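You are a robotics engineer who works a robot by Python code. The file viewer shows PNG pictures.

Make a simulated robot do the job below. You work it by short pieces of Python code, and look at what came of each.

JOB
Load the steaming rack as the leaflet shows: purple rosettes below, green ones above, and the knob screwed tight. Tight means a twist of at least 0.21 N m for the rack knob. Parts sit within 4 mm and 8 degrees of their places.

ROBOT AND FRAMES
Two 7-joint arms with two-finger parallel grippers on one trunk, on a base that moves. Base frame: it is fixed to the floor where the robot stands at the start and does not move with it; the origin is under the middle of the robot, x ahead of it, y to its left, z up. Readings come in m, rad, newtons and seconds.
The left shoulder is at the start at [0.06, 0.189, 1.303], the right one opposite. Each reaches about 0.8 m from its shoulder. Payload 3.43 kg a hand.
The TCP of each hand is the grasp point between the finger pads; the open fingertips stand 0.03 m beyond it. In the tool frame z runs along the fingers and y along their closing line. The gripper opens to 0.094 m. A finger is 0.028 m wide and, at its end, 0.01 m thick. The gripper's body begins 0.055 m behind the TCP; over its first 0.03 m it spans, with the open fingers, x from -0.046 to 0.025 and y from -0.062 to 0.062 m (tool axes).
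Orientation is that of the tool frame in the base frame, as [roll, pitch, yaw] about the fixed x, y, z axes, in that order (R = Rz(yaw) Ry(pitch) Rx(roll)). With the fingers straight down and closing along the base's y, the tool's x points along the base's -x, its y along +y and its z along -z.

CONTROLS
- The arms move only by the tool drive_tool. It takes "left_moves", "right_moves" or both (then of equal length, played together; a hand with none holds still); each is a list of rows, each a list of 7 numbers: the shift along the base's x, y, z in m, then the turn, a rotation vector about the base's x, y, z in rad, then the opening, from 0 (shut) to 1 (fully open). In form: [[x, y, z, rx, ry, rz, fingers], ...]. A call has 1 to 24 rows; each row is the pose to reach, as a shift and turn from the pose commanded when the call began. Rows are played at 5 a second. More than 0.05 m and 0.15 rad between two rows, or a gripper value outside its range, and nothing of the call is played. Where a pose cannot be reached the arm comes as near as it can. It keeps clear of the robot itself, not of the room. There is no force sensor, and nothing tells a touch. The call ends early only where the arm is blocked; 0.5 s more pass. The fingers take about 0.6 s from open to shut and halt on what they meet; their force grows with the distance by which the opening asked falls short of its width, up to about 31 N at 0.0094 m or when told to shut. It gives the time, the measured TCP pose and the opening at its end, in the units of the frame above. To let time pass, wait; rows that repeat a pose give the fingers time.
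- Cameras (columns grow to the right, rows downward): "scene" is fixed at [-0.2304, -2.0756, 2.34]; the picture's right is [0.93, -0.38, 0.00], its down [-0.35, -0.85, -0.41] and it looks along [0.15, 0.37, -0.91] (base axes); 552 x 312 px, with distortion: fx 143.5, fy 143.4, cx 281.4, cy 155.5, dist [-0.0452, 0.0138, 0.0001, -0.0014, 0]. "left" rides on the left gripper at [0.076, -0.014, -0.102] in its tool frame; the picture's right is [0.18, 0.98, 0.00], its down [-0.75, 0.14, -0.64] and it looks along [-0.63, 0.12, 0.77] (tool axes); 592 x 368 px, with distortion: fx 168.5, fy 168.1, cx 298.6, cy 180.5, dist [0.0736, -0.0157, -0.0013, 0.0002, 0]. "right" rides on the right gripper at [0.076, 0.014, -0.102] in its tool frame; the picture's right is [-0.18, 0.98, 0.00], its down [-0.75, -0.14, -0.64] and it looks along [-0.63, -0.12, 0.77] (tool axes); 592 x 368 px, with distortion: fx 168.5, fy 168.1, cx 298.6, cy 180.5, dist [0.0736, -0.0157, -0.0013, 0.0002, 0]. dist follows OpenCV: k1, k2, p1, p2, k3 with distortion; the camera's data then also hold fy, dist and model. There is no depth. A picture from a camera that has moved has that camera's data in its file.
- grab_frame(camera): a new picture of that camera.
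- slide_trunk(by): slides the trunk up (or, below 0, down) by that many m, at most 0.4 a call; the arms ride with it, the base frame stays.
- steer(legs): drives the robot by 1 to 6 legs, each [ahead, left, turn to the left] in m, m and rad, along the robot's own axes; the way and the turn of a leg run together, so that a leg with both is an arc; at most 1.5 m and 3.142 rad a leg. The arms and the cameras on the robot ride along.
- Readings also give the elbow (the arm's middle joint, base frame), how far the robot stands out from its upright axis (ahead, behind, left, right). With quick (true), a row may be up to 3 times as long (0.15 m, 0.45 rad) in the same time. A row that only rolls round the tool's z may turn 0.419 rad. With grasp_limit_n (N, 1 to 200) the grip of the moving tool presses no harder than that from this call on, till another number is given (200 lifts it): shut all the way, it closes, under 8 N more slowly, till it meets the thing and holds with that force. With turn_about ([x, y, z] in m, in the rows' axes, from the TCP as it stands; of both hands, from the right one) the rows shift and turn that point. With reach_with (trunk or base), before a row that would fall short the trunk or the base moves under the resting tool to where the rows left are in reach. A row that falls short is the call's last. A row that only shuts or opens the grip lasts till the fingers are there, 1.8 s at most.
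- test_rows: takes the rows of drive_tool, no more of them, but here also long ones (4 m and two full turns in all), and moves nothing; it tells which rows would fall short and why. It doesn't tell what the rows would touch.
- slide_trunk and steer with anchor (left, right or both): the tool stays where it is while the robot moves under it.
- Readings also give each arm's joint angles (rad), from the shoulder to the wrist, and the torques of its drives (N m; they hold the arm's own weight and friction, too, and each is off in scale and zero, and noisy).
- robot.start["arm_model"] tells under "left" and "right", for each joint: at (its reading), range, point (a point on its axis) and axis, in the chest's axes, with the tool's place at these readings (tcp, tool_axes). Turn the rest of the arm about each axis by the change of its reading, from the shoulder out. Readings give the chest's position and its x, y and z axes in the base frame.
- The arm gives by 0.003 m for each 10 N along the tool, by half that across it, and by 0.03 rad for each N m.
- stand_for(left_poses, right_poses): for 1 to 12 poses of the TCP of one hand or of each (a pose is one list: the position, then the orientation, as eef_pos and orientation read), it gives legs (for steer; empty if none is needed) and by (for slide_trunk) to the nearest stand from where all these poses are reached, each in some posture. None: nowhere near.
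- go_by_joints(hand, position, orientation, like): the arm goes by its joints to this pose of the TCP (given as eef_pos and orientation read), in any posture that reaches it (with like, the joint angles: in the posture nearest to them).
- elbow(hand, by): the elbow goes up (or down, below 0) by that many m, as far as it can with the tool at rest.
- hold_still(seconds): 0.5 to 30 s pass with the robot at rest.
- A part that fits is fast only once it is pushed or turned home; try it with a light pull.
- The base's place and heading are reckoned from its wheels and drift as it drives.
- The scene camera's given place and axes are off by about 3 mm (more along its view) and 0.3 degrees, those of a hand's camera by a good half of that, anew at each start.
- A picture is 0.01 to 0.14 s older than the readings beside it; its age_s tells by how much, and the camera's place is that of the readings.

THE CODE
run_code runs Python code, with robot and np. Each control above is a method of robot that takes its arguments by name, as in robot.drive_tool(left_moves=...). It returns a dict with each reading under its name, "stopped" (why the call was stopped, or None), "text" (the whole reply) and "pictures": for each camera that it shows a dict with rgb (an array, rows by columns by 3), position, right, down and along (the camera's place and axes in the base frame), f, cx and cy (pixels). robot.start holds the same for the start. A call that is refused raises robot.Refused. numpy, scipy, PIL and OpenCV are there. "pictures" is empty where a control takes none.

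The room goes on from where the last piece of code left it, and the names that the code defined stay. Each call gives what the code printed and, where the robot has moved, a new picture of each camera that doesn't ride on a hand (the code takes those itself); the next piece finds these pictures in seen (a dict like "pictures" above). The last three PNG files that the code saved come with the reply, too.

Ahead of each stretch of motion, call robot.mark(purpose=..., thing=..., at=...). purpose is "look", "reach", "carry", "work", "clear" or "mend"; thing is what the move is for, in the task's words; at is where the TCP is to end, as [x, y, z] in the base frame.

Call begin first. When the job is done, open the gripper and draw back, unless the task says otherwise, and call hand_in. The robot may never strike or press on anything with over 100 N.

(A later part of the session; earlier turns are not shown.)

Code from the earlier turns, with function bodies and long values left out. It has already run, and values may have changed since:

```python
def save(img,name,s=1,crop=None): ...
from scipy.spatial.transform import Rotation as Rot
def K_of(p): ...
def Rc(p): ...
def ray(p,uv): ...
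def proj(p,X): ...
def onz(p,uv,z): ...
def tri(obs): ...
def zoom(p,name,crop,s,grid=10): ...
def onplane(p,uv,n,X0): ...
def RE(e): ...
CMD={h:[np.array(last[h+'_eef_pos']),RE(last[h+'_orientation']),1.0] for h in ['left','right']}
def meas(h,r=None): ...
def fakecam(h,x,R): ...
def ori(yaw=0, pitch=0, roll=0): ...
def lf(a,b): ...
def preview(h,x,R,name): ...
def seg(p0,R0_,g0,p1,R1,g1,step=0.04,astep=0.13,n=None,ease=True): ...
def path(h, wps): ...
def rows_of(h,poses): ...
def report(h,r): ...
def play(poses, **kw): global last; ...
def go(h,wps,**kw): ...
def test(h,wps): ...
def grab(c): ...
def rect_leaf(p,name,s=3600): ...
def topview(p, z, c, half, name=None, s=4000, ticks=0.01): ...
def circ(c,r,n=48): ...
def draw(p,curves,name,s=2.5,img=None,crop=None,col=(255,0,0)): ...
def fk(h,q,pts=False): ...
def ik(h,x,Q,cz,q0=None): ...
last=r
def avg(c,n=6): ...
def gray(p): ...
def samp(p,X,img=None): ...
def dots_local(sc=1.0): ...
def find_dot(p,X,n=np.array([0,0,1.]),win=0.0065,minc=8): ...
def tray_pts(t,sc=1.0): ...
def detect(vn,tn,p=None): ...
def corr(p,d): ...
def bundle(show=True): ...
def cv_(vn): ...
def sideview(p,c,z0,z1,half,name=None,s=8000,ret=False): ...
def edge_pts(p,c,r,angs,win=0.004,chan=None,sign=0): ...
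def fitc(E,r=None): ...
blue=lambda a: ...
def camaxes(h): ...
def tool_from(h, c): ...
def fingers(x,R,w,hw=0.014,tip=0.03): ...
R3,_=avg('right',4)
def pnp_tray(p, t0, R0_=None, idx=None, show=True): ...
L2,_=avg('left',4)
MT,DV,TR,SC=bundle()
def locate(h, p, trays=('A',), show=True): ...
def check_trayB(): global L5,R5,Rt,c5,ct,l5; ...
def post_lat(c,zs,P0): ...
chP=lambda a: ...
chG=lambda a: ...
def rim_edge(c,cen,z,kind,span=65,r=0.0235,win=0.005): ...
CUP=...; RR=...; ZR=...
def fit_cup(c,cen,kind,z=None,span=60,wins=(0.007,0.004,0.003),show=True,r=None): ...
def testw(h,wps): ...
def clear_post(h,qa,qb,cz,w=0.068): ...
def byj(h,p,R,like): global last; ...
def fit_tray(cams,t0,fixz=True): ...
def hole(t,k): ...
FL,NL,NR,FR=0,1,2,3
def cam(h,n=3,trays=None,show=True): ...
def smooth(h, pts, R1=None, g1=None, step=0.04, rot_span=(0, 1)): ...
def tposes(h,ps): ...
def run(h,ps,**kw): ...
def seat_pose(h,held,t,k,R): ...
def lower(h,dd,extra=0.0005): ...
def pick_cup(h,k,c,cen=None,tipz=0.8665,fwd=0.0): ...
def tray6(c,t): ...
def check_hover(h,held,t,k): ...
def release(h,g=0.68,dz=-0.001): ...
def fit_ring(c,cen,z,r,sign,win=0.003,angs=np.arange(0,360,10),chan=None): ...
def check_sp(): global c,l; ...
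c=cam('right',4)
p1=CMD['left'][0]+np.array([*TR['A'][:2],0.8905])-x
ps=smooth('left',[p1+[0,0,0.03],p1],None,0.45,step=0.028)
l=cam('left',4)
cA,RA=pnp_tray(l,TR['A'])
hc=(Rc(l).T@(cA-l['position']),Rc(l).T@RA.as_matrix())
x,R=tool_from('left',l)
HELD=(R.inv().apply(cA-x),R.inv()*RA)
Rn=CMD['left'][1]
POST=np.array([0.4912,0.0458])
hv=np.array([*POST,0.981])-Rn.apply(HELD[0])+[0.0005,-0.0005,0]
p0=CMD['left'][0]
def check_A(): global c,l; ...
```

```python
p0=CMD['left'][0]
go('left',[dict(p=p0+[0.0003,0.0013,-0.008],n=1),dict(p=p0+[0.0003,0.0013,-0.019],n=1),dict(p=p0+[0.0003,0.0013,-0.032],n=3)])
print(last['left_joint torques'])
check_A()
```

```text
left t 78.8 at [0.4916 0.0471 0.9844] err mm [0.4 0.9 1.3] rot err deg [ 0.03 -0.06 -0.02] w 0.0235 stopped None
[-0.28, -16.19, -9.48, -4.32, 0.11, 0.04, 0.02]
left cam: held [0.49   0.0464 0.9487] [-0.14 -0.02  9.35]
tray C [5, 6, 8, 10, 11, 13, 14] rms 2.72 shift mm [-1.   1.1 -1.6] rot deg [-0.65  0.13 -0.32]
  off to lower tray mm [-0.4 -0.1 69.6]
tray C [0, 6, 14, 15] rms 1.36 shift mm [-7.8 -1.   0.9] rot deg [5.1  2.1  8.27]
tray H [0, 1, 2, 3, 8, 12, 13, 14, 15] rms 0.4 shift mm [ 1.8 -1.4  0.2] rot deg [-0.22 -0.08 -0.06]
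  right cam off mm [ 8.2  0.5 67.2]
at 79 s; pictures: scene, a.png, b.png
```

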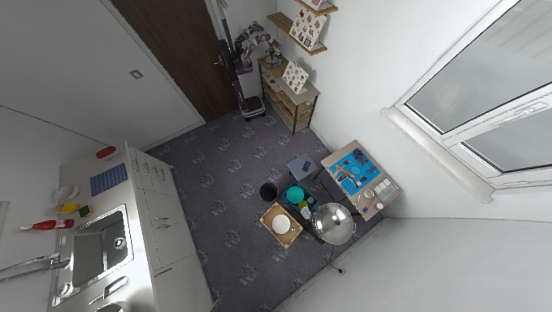

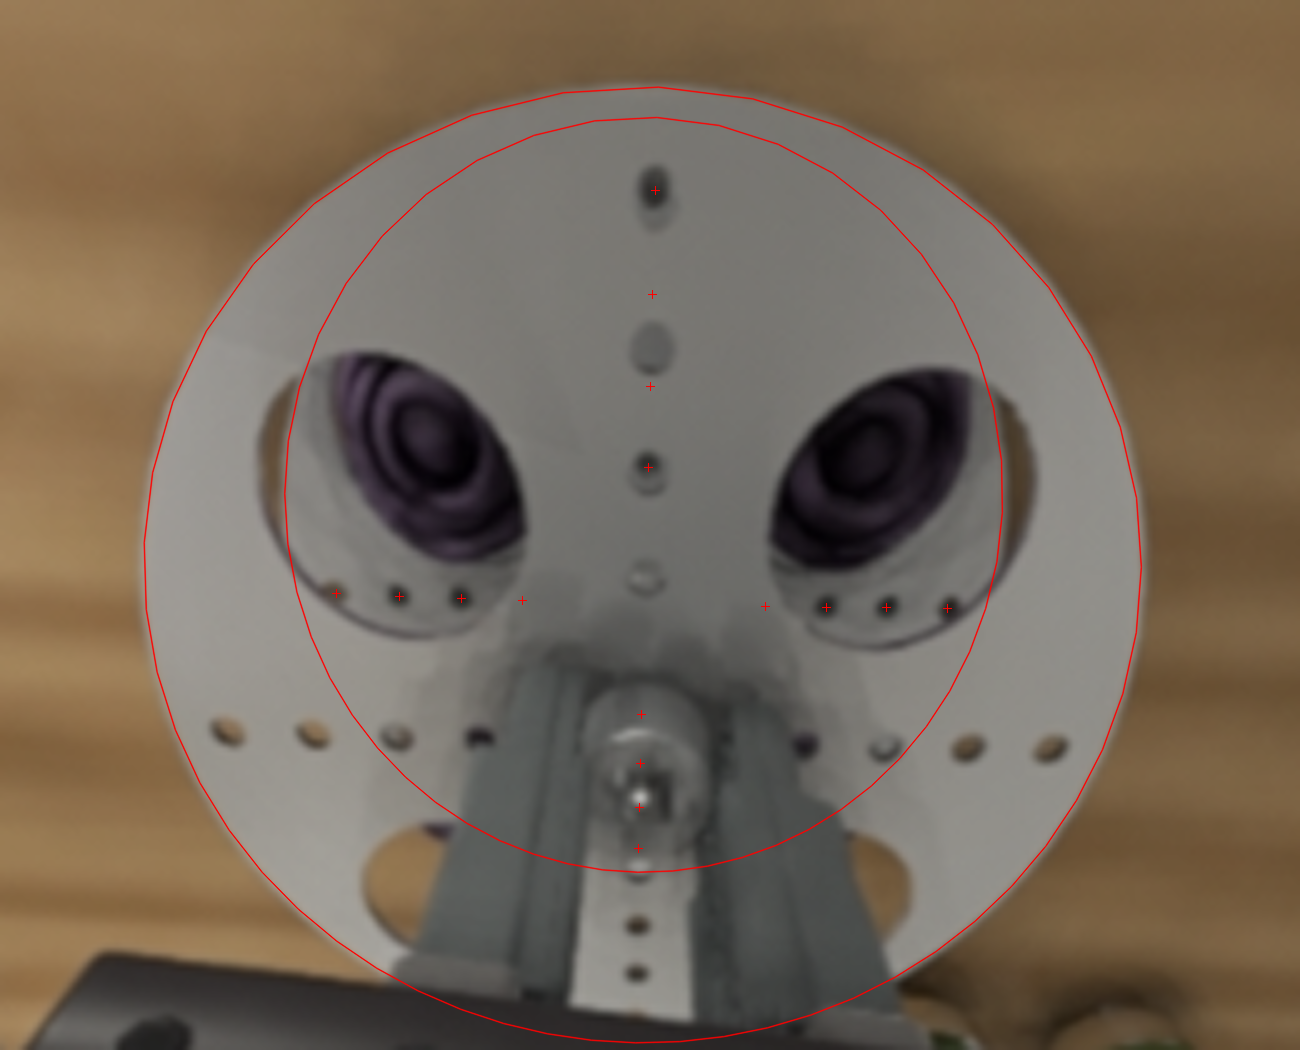

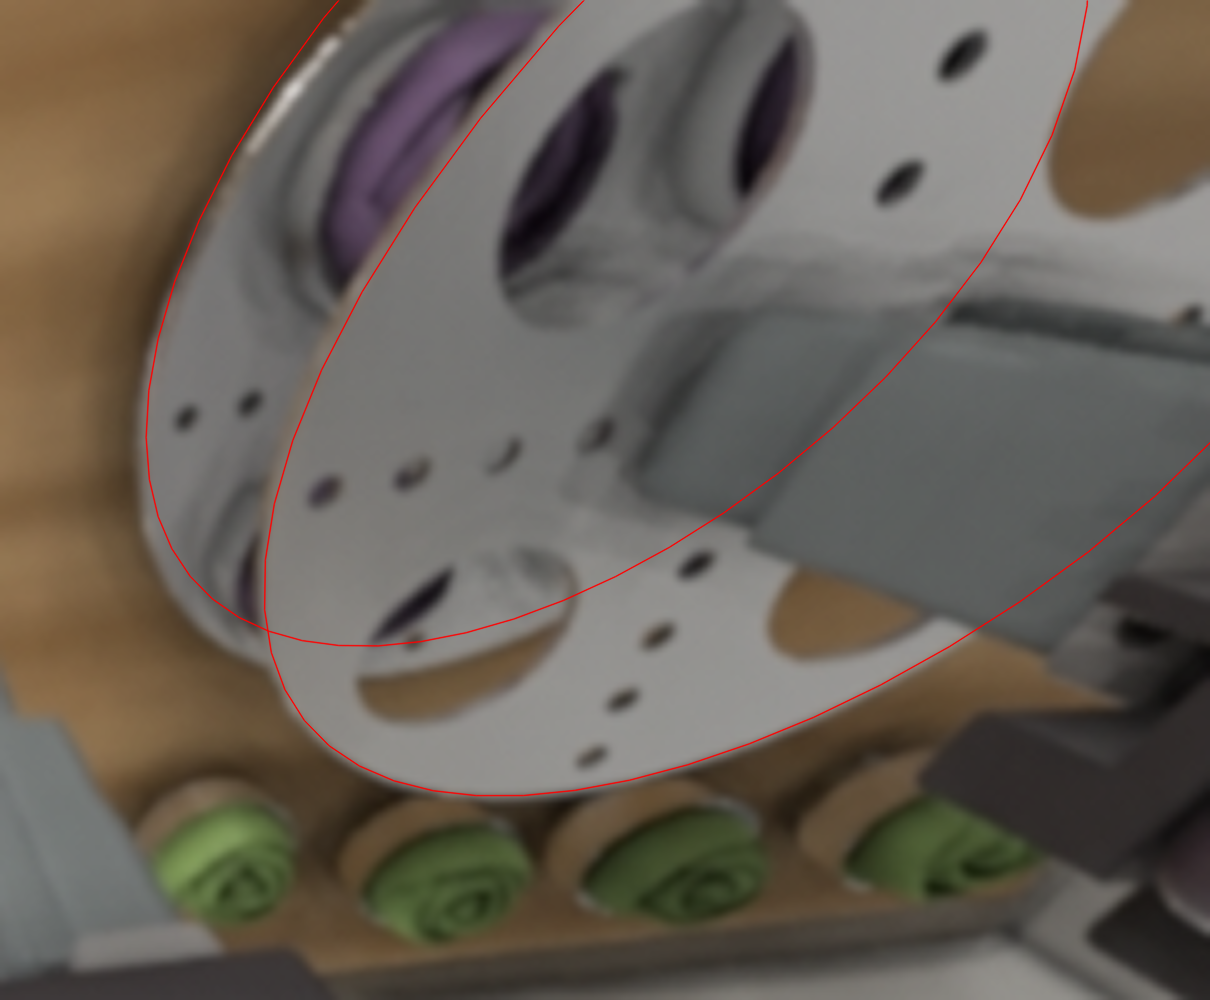

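```python
p0=CMD['left'][0]
go('left',[dict(p=p0+[0,0,-0.0095],n=3)])
print(last['left_joint torques'])
l=cam('left',4);ct=l['position']+Rc(l)@hc[0];print(ct)
zoom(l,'a.png',(260,120,340,200),12)
```

```text
left t 79.6 at [0.4902 0.0461 0.9757] err mm [-1.  -0.1  2.1] rot err deg [-0.03 -0.06 -0.02] w 0.0235 stopped None
[-0.22, -12.81, -7.58, -3.88, 0.12, -0.04, 0.0]
[0.49158902 0.04587891 0.94199767]
at 80 s; pictures: scene, a.png
```

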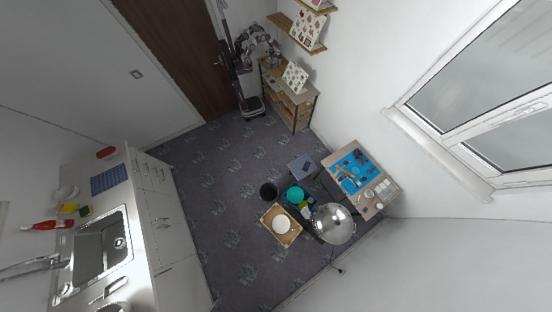

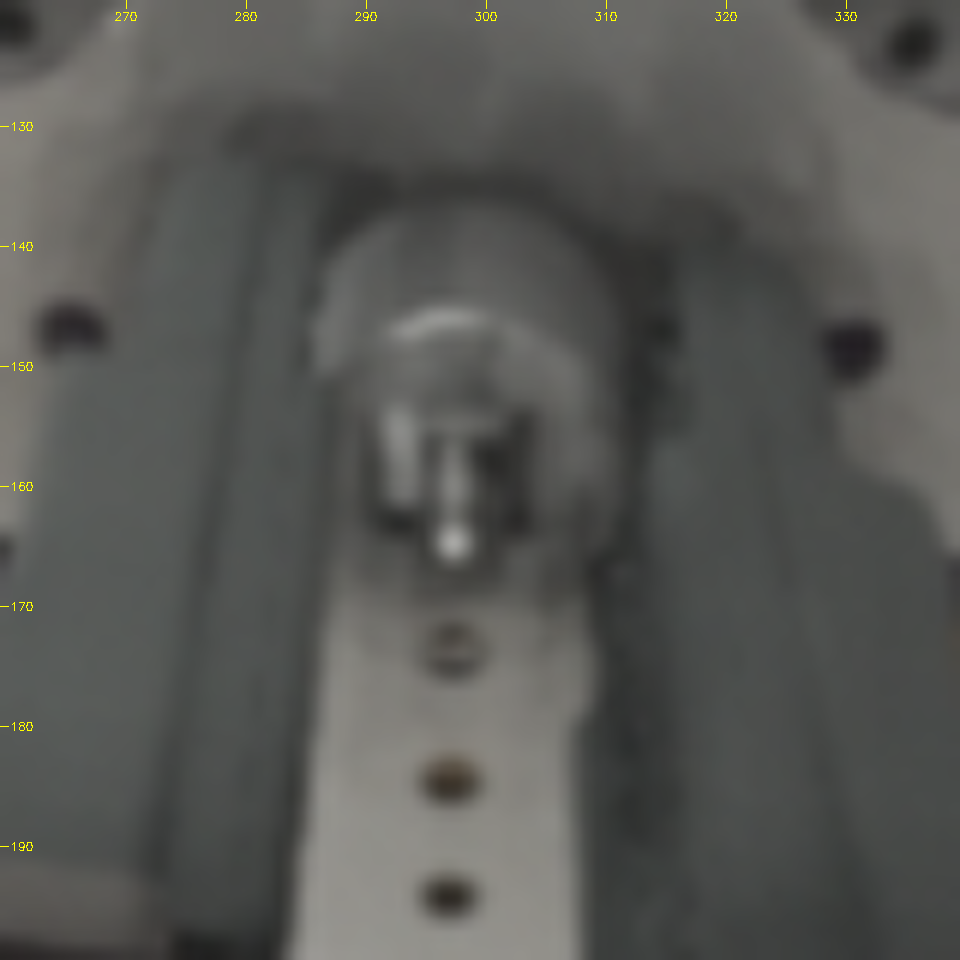

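```python
TR['D']=np.array([0.4913,0.0456,0.9414,np.radians(9.3)])
THING='tray'
p0=CMD['left'][0]
robot.mark(purpose='clear',thing='tray',at=(p0+[0,0,0.05]).tolist())
go('left',[dict(p=p0+[0,0,0.002],g=0.42,n=1)])
THING='green rosette'
Rg=ori(9.5,15);zt=Rg.apply([0,0,1])
g1=np.array([*CUP['g1'],0.8685])-0.03*zt
robot.mark(purpose='reach',thing='green rosette',at=g1.tolist())
p0=CMD['left'][0]
ps=smooth('left',[p0+[0,0,0.055],[0.58,0.2,1.01],g1-0.085*zt,g1-0.06*zt],Rg,0.66,rot_span=(0.15,0.9))
testw('left',[dict(p=p0+[0,0,0.055]),dict(p=g1-0.06*zt,R=Rg),dict(p=g1),dict(p=g1+[-0.02,0,0.12]),dict(p=[0.517,0.088,1.01]),dict(p=[0.517,0.088,0.975])])
run('left',ps);print(last['left_joint angles'])
l=cam('left',4);CL=l
for k in ['g1','g2','g3']: CUP[k]=fit_cup(l,CUP[k],'g')
x,R=tool_from('left',l)
draw(l,[circ((*CUP[k],ZR),RR) for k in ['g1','g2','g3']],'a.png',2.5)
c=cam('right',4);save(c['rgb'],'b.png',2.5);tray6(c,'D');
```

```text
left t 80.2 at [0.4906 0.0462 0.9756] err mm [-0.6  0.  -0. ] rot err deg [ 0.03 -0.06 -0.02] w 0.0396 stopped None
every row is in reach
left t 83.0 at [0.6172 0.2626 0.9556] err mm [-0.1  1.8  0.2] rot err deg [-0.16  0.08 -0.05] w 0.0644 stopped None
[0.127, 1.105, -0.086, 1.365, -0.016, 0.496, 0.049]
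cup [0.6404 0.2651] n 25 med 0.18
cup [0.6515 0.1837] n 25 med 0.11
cup [0.6564 0.1114] n 25 med 0.22
tray D [0, 1, 2, 3, 4, 5, 6, 8, 9, 12, 13, 14, 15] rms 0.36 shift mm [ 1.  0. -1.] rot deg [0.13 0.01 0.09]
at 83 s; pictures: scene, a.png, b.png
```

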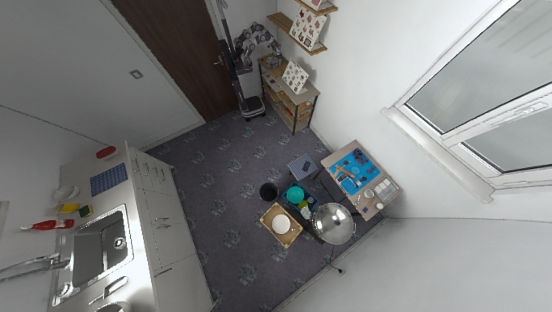

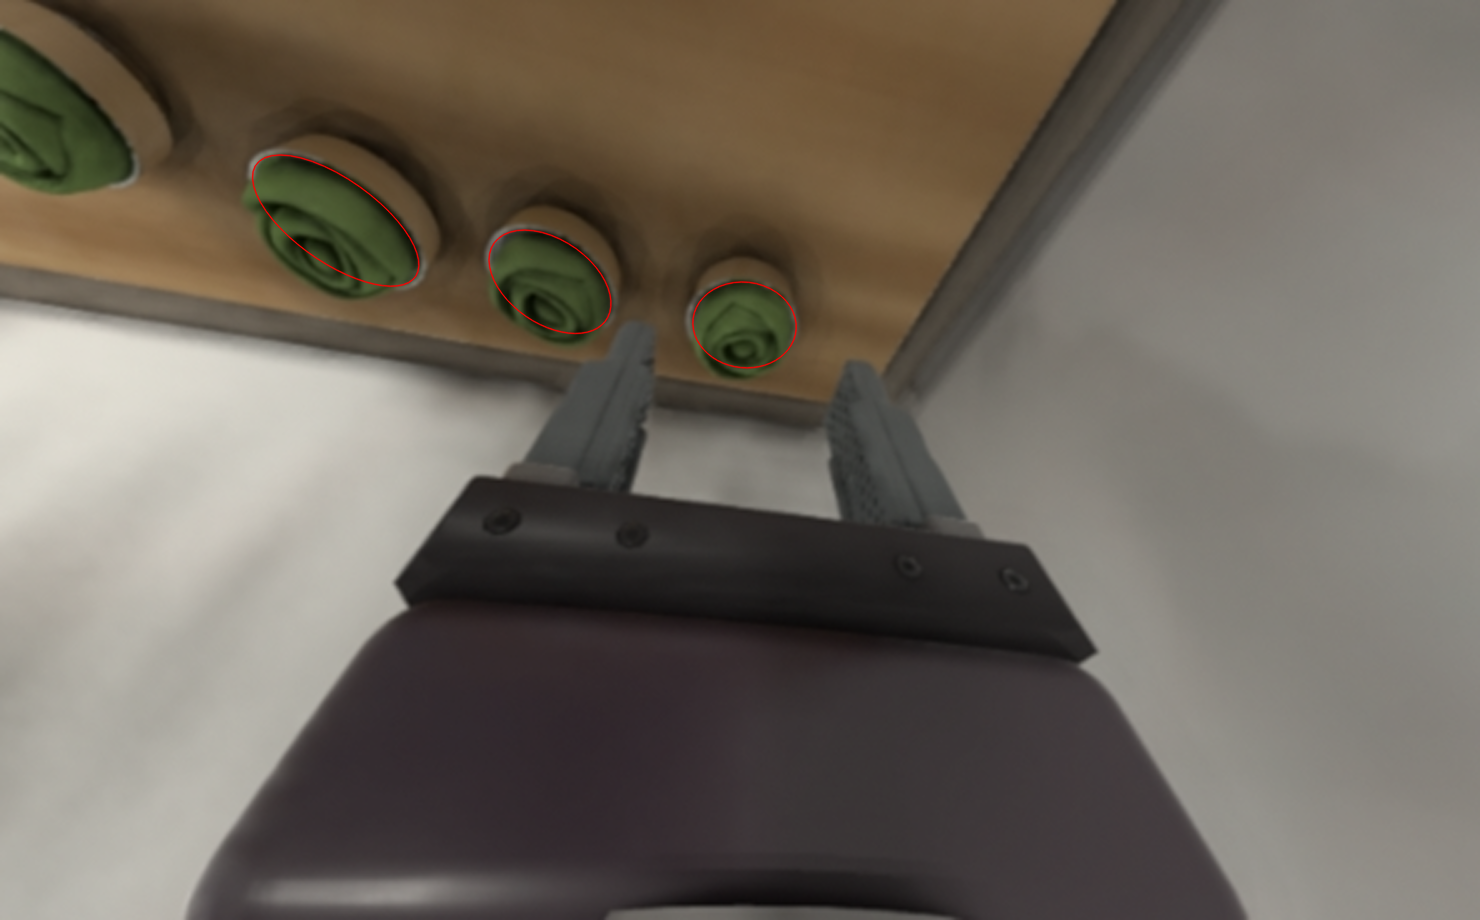

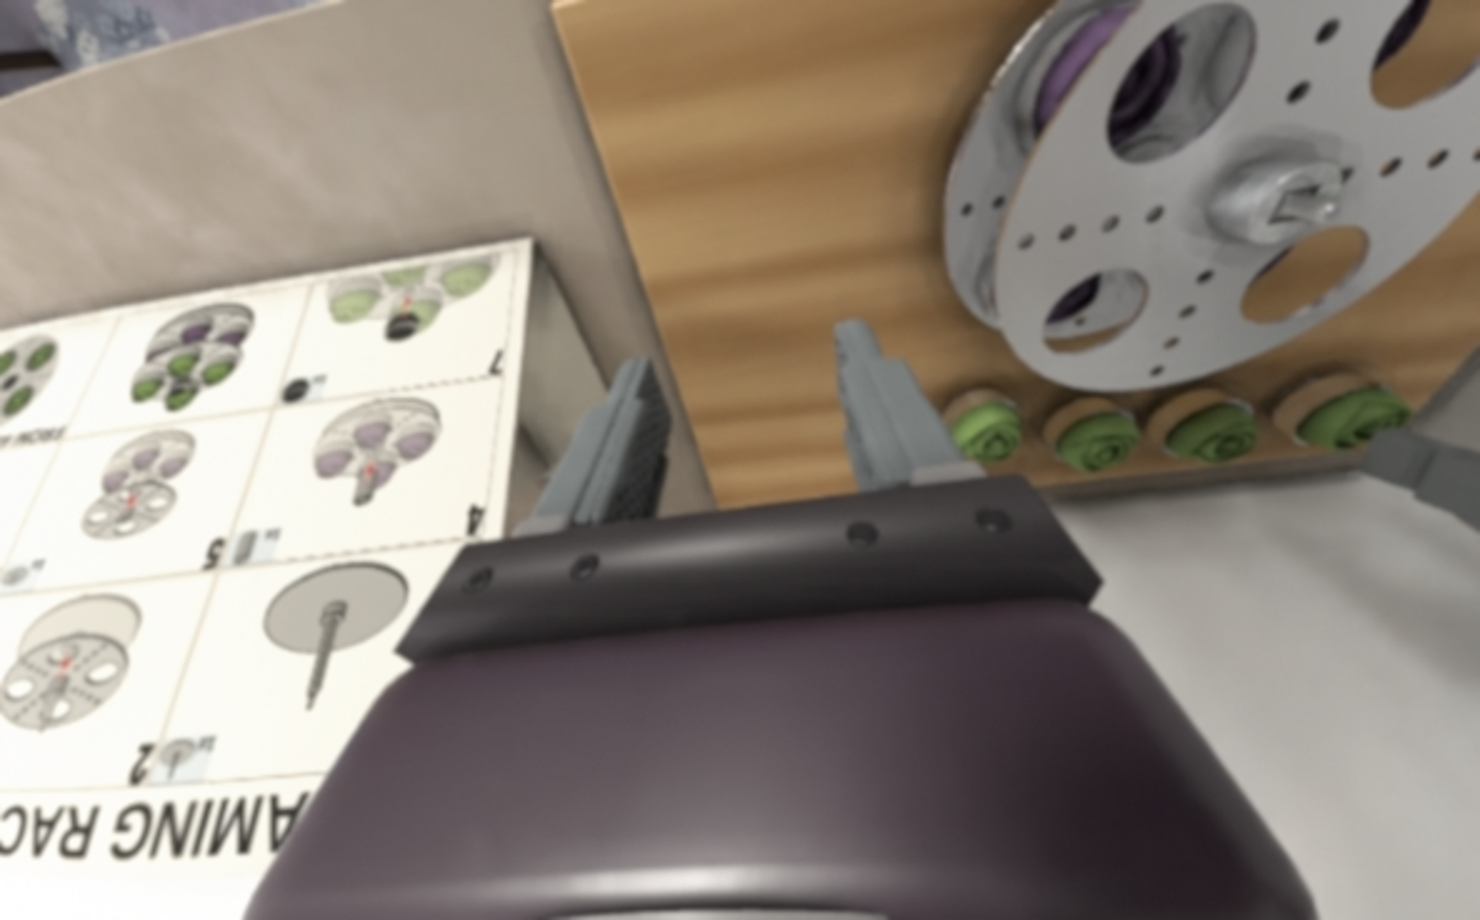

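```python
HC=pick_cup('left','g1',CL,tipz=0.8685,fwd=0.001)
assert 0.046<last['left_gripper_width']<0.051
Rn=CMD['left'][1]
sp=seat_pose('left',HC,'D',FL,Rn);print(sp)
robot.mark(purpose='carry',thing='green rosette',at=sp.tolist())
p0=CMD['left'][0]
run('left',smooth('left',[p0+[-0.005,0,0.075],[0.57,0.195,1.015],sp+[0,0,0.04],sp+[0,0,0.015]]))
print(last['left_joint angles'],last['left_joint torques'])
dd=check_hover('left',HC,'D',FL)
r=cam('right');zoom(r,'b.png',(350,0,592,200),5)
```

```text
left t 84.6 at [0.6357 0.2633 0.8976] err mm [ 0.9 -0.4 -0.2] rot err deg [-0.05 -0.25 -0.15] w 0.0478 stopped None
cup [0.6418 0.2634] n 21 med 0.16
held (tool, mm) [-2.1  1.3 18.3]
[0.51643479 0.08722182 0.97646833]
left t 87.1 at [0.5157 0.088  0.9921] err mm [-0.7  0.8  0.6] rot err deg [-0.05 -0.25 -0.15] w 0.0478 stopped None
[-0.267, 0.733, 0.089, 1.778, -0.353, 0.318, 0.756] [0.21, -14.53, -9.0, -3.9, 0.15, -0.23, -0.04]
tray D [4, 5, 6, 7, 12, 13, 14, 15] rms 0.41 shift mm [ 0.2 -0.6  1.6] rot deg [-0.23 -0.04  0.07]
cup [0.5229 0.0869] n 21 med 0.11
rim [0.5228 0.0871 0.974 ] hole [0.523  0.0891 0.9428] off mm [-0.2 -2. ] refit off [-0.1 -2.2] above seat 13.2
at 87 s; pictures: scene, a.png, b.png
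```

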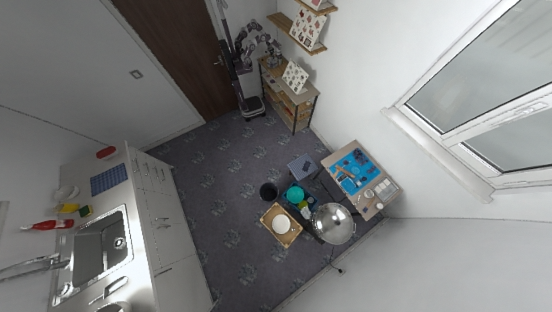

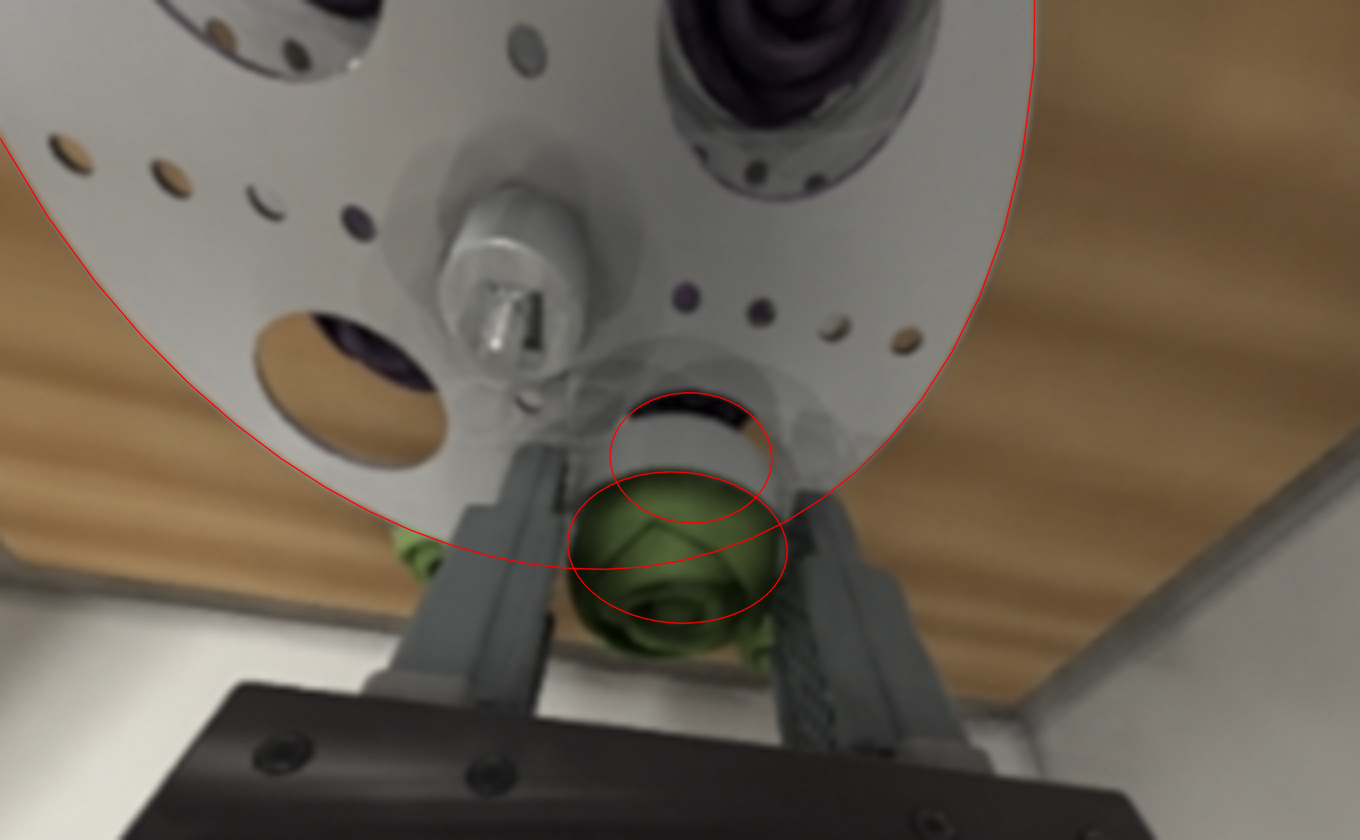

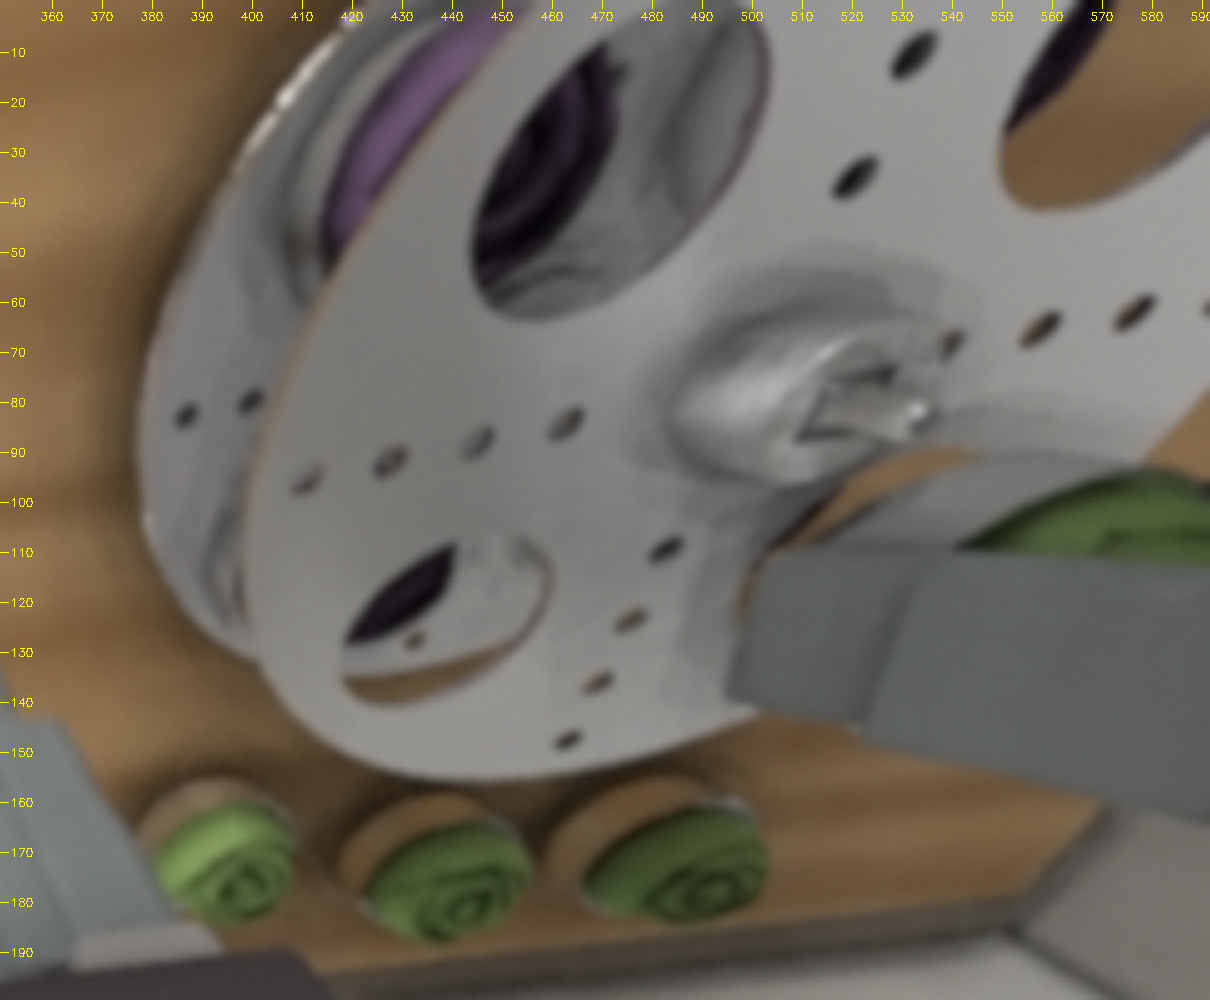

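```python
lower('left',np.array([0.0003,0.0023,-0.0142]))
dd=check_hover('left',HC,'D',FL)
```

```text
left t 88.1 at [0.516  0.0912 0.977 ] err mm [-0.7  1.7  0.2] rot err deg [-0.05 -0.25 -0.15] w 0.0478 stopped None
[-0.16, -14.84, -8.7, -3.62, 0.08, -0.22, -0.02]
tray D [4, 5, 6, 7, 12, 13, 14, 15] rms 0.3 shift mm [-0.2 -0.6  1.5] rot deg [-0.09 -0.02  0.28]
cup [0.5223 0.0897] n 21 med 0.14
rim [0.5223 0.09   0.9598] hole [0.5226 0.0892 0.9428] off mm [-0.3  0.9] refit off [-0.3  0.5] above seat -1.1
at 88 s; pictures: scene, a.png
```

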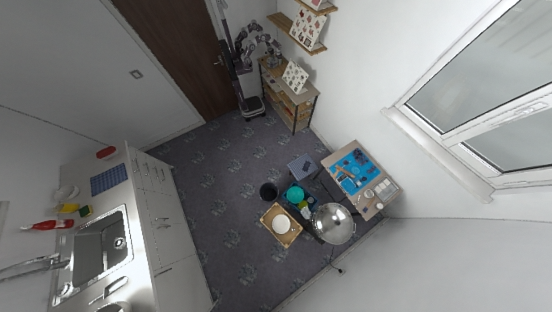

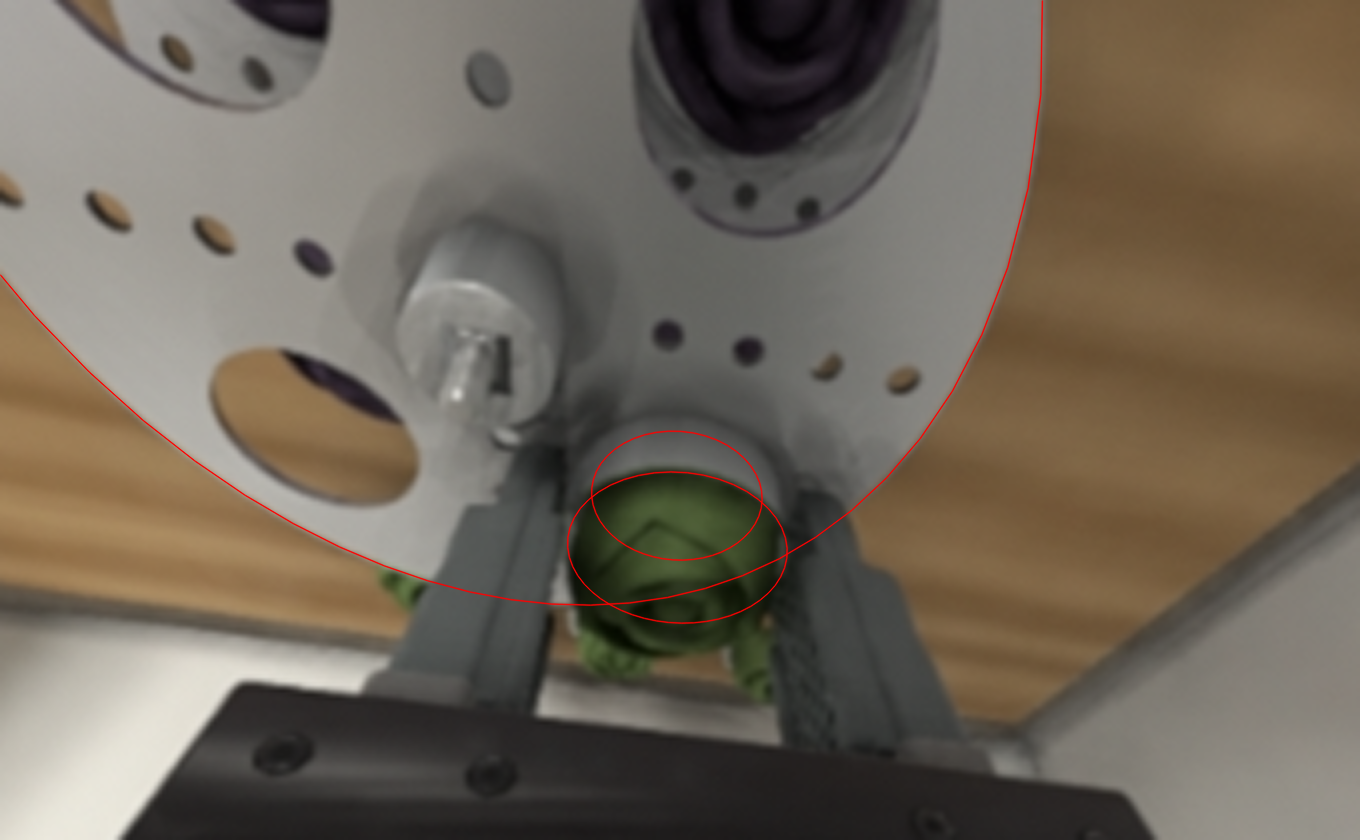

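```python
release('left',g=0.66,dz=-0.0005)
Rg=ori(-36,15);zt=Rg.apply([0,0,1])
g2=np.array([*CUP['g2'],0.8685])-0.03*zt
robot.mark(purpose='reach',thing='green rosette',at=g2.tolist())
p0=CMD['left'][0]
ps=smooth('left',[p0+[-0.005,0,0.062],[0.585,0.18,1.03],g2-0.09*zt,g2-0.06*zt],Rg,0.68,rot_span=(0.2,0.85))
run('left',ps);print(last['left_joint angles'])
l=cam('left',4);CL=l
for k in ['g2','g3']: CUP[k]=fit_cup(l,CUP[k],'g')
draw(l,[circ((*CUP[k],ZR),RR) for k in ['g2','g3']],'a.png',2.5)
def cambox(c,hw=0.02,hh=0.02,d0=0.0,d1=-0.025):
    M=Rc(c);V=lambda a,b,d:c['position']+M@[a*hw,b*hh,d]
    sq=((1,1),(1,-1),(-1,-1),(-1,1),(1,1))
    return [[V(a,b,d) for a,b in sq] for d in (d0,d1)]+[[V(a,b,d0),V(a,b,d1)] for a,b in sq[:4]]
draw(corr(L2,MT['left']),cambox(corr(R3,MT['right']),.016,.016,0,-.02),'b.png',10,crop=(40,130,130,220))
draw(cv_('L3'),cambox(cv_('R4'),.016,.016,0,-.02),'c.png',8,crop=(0,30,100,150))
```

```text
left t 88.6 at [0.5173 0.09   0.9755] err mm [ 0.6  0.5 -0.8] rot err deg [-0.07 -0.14 -0.15] w 0.0625 stopped None
left t 91.2 at [0.6328 0.1988 0.956 ] err mm [0.2 1.4 0.6] rot err deg [-0.21  0.14 -0.08] w 0.0634 stopped None
[0.08, 1.154, -0.044, 1.183, 0.281, 0.665, -0.913]
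cup [0.6514 0.1831] n 23 med 0.14
cup [0.6566 0.1132] n 18 med 0.44
at 91 s; pictures: scene, a.png, b.png, c.png
```

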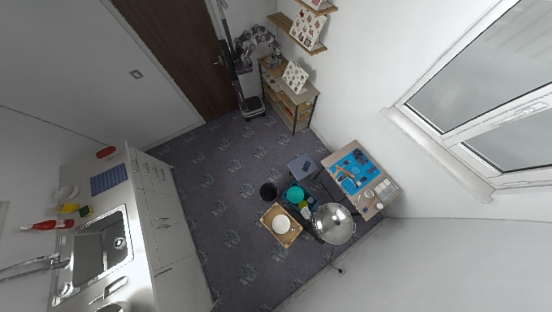

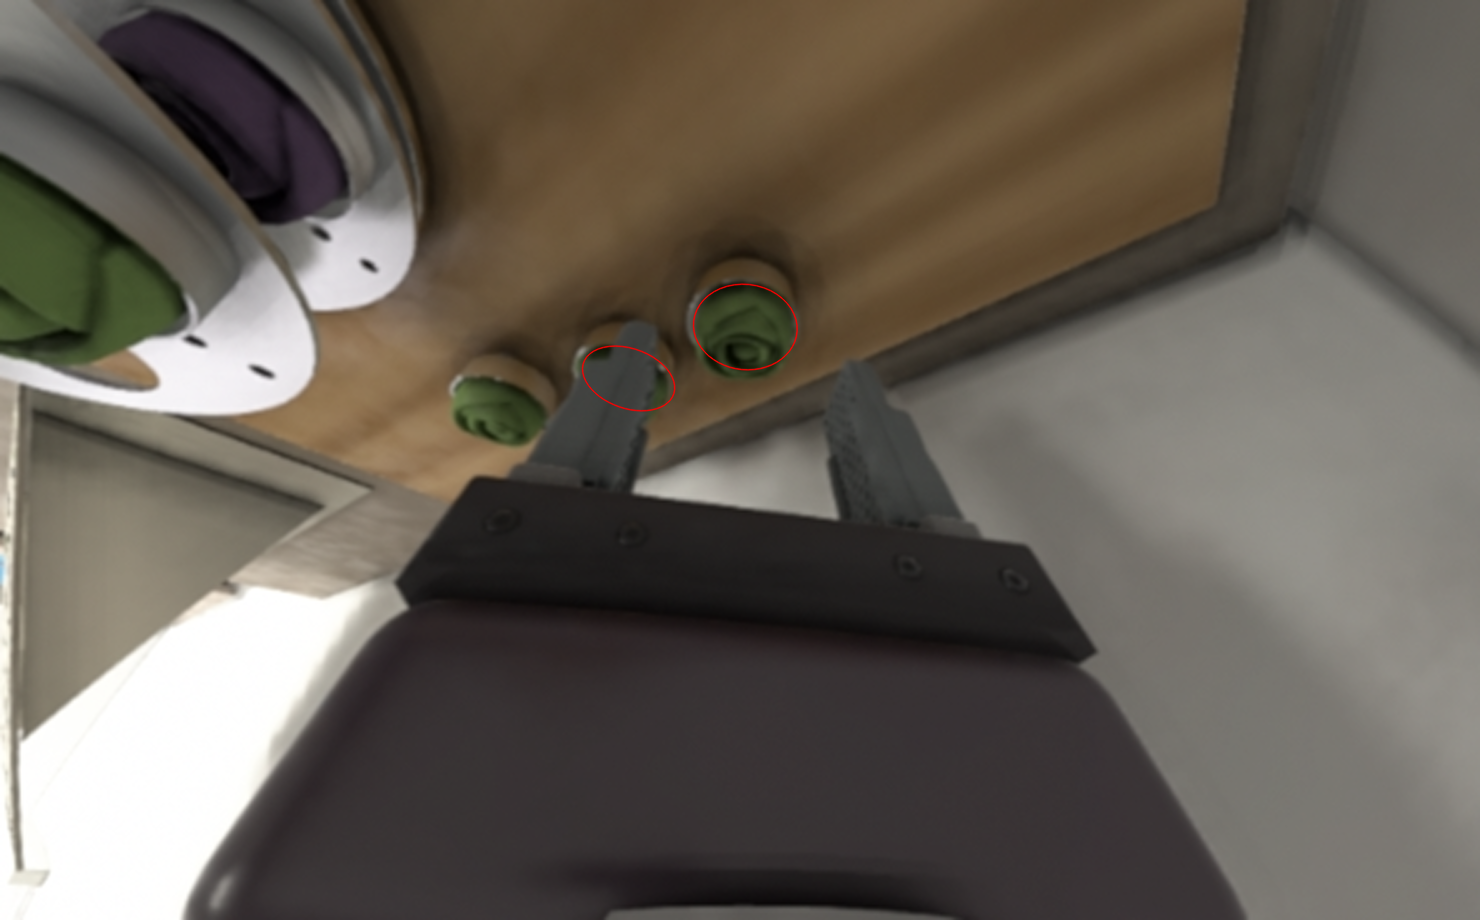

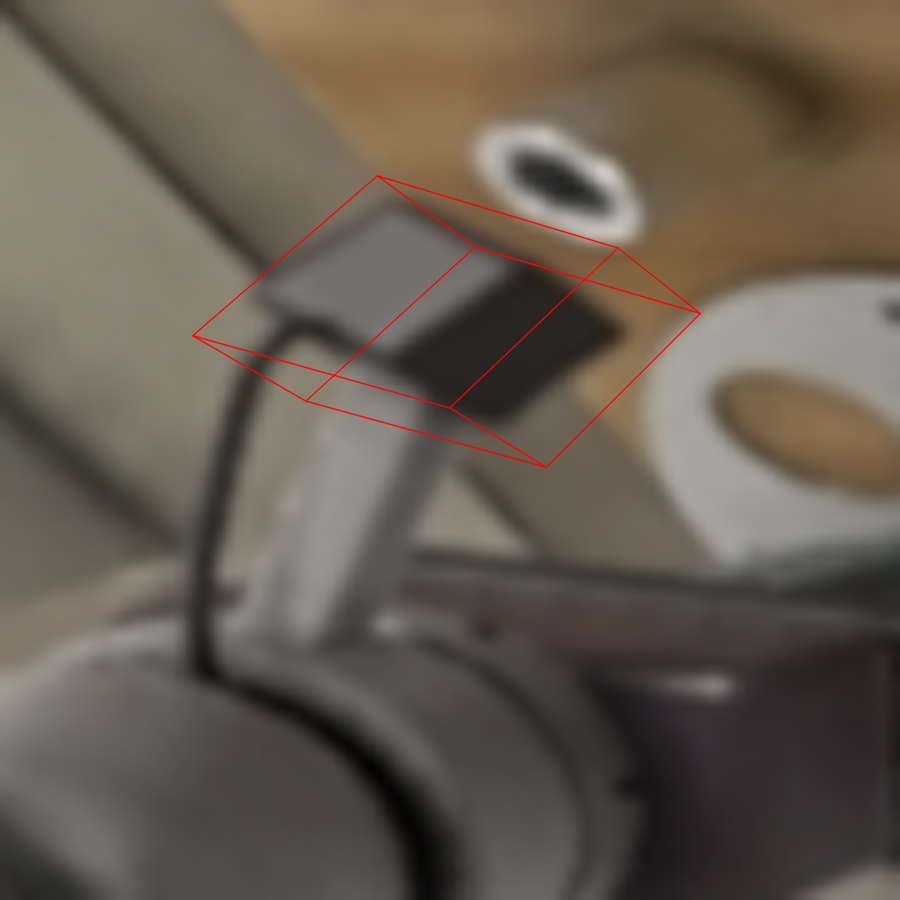

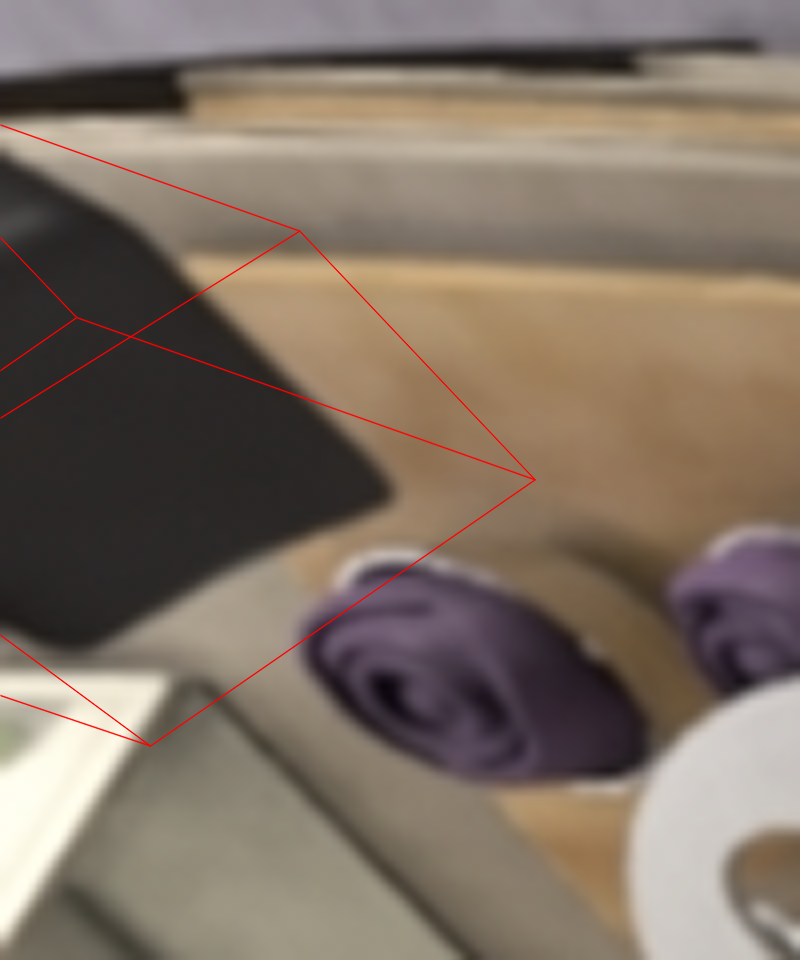

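```python
HC=pick_cup('left','g2',CL,tipz=0.8685,fwd=0.001)
assert 0.046<last['left_gripper_width']<0.051
Rn=CMD['left'][1]
sp=seat_pose('left',HC,'D',NL,Rn);print(sp)
robot.mark(purpose='carry',thing='green rosette',at=sp.tolist())
p0=CMD['left'][0]
run('left',smooth('left',[p0+[-0.005,0.005,0.075],[0.56,0.2,1.015],[0.46,0.145,1.02],sp+[0,0,0.04],sp+[0,0,0.015]]))
print(last['left_joint angles'],last['left_joint torques'])
dd=check_hover('left',HC,'D',NL)
r=cam('right');zoom(r,'b.png',(350,0,592,200),5);tray6(r,'D');
```

```text
left t 92.7 at [0.6467 0.1884 0.8974] err mm [-0.5  1.4 -1.8] rot err deg [-0.3   0.21 -0.11] w 0.0483 stopped None
cup [0.6518 0.1841] n 21 med 0.09
held (tool, mm) [-2.   0.9 18.1]
[0.44140523 0.08041452 0.9763748 ]
left t 95.4 at [0.4413 0.0796 0.9924] err mm [-0.1 -0.8  1. ] rot err deg [-0.27 -0.03  0.05] w 0.0483 stopped None
[-0.225, 0.48, 0.326, 1.957, 0.668, 0.168, -1.051] [-0.25, -12.04, -8.2, -3.27, 0.2, -0.15, -0.06]
tray D [1, 7, 11] rms 0.03 shift mm [-2.5 -0.3  0.3] rot deg [-0.21  0.45 -0.06]
cup [0.4445 0.0754] n 21 med 0.16
rim [0.4447 0.0756 0.9739] hole [0.4448 0.077  0.9419] off mm [-0.1 -1.4] refit off [-0.3 -1.6] above seat 14.0
tray D [0, 1, 2, 3, 4, 5, 6, 8, 12, 13, 14, 15] rms 0.42 shift mm [ 0.4 -0.2 -0.3] rot deg [-0.76  0.27  0.01]
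at 95 s; pictures: scene, a.png, b.png
```

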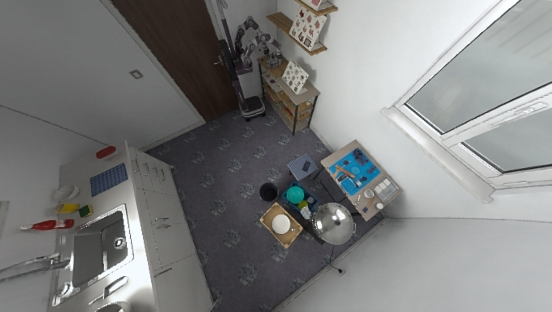

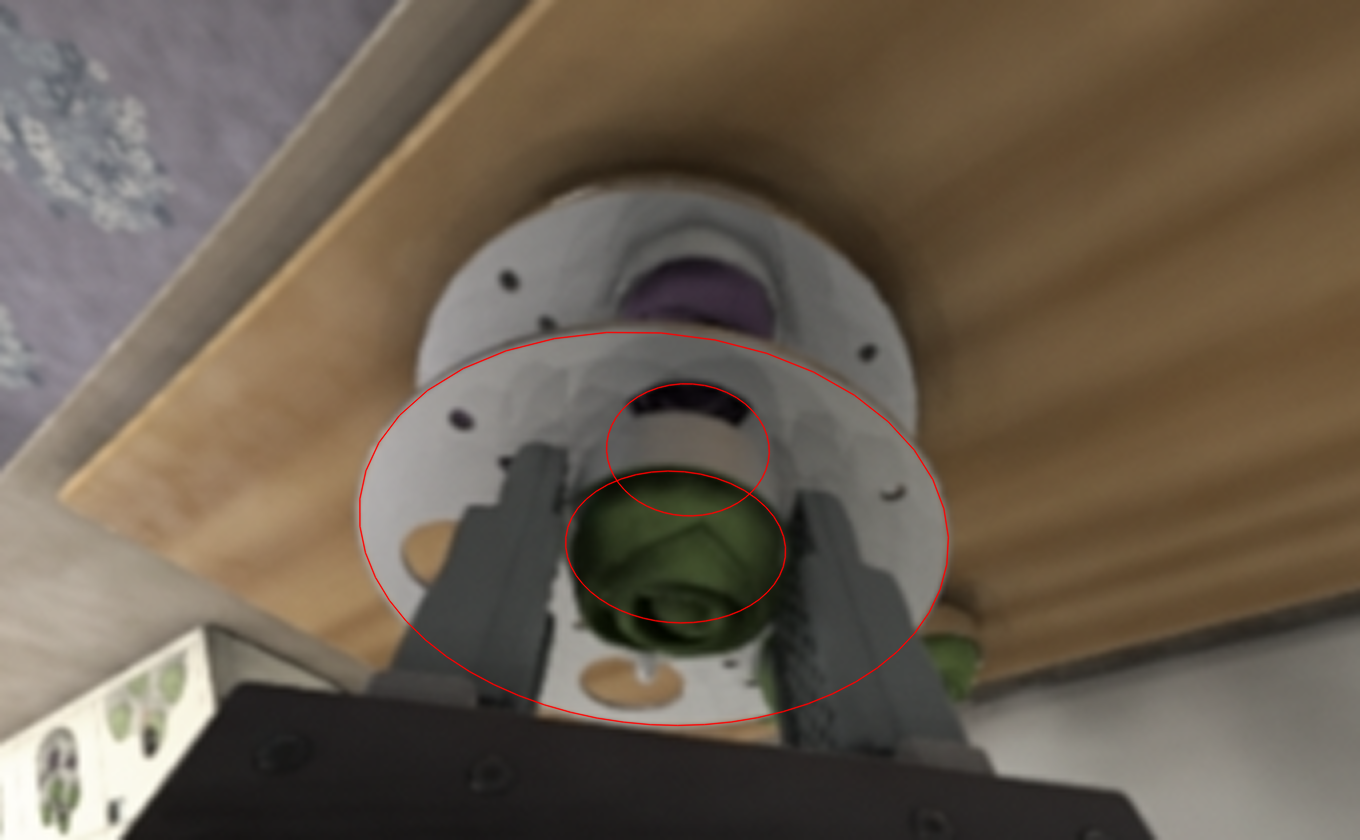

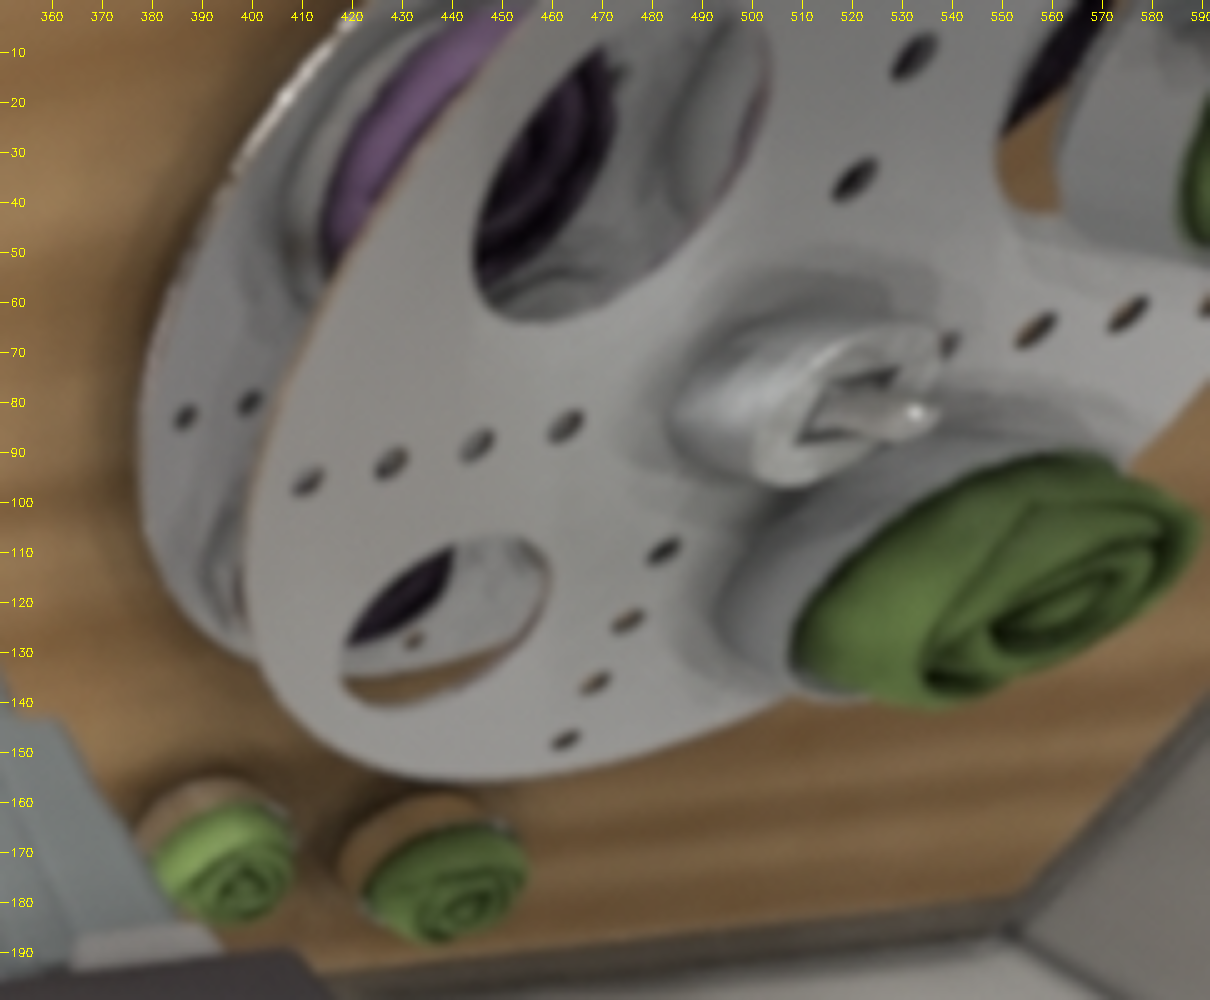

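```python
lower('left',np.array([0.0005,0.0014,-0.0148]))
dd=check_hover('left',HC,'D',NL)
r=cam('right');zoom(r,'b.png',(350,0,592,200),5);tray6(r,'D');
```

```text
left t 96.3 at [0.4422 0.0815 0.9776] err mm [ 0.3 -0.3  1.5] rot err deg [-0.27 -0.03  0.05] w 0.0483 stopped None
[-0.43, -12.3, -8.14, -3.19, 0.15, -0.08, 0.03]
tray D [0, 1, 7, 11, 12] rms 0.05 shift mm [-0.3  0.3  2. ] rot deg [-0.24  0.51 -0.29]
cup [0.4472 0.0773] n 21 med 0.14
rim [0.4477 0.0774 0.9604] hole [0.4472 0.0777 0.9437] off mm [ 0.5 -0.3] refit off [ 0.  -0.4] above seat -1.3
tray D [0, 1, 2, 3, 4, 5, 8, 12, 13, 14, 15] rms 0.4 shift mm [ 0.4 -0.2 -0.1] rot deg [-0.2   0.14  0.08]
at 96 s; pictures: scene, a.png, b.png
```

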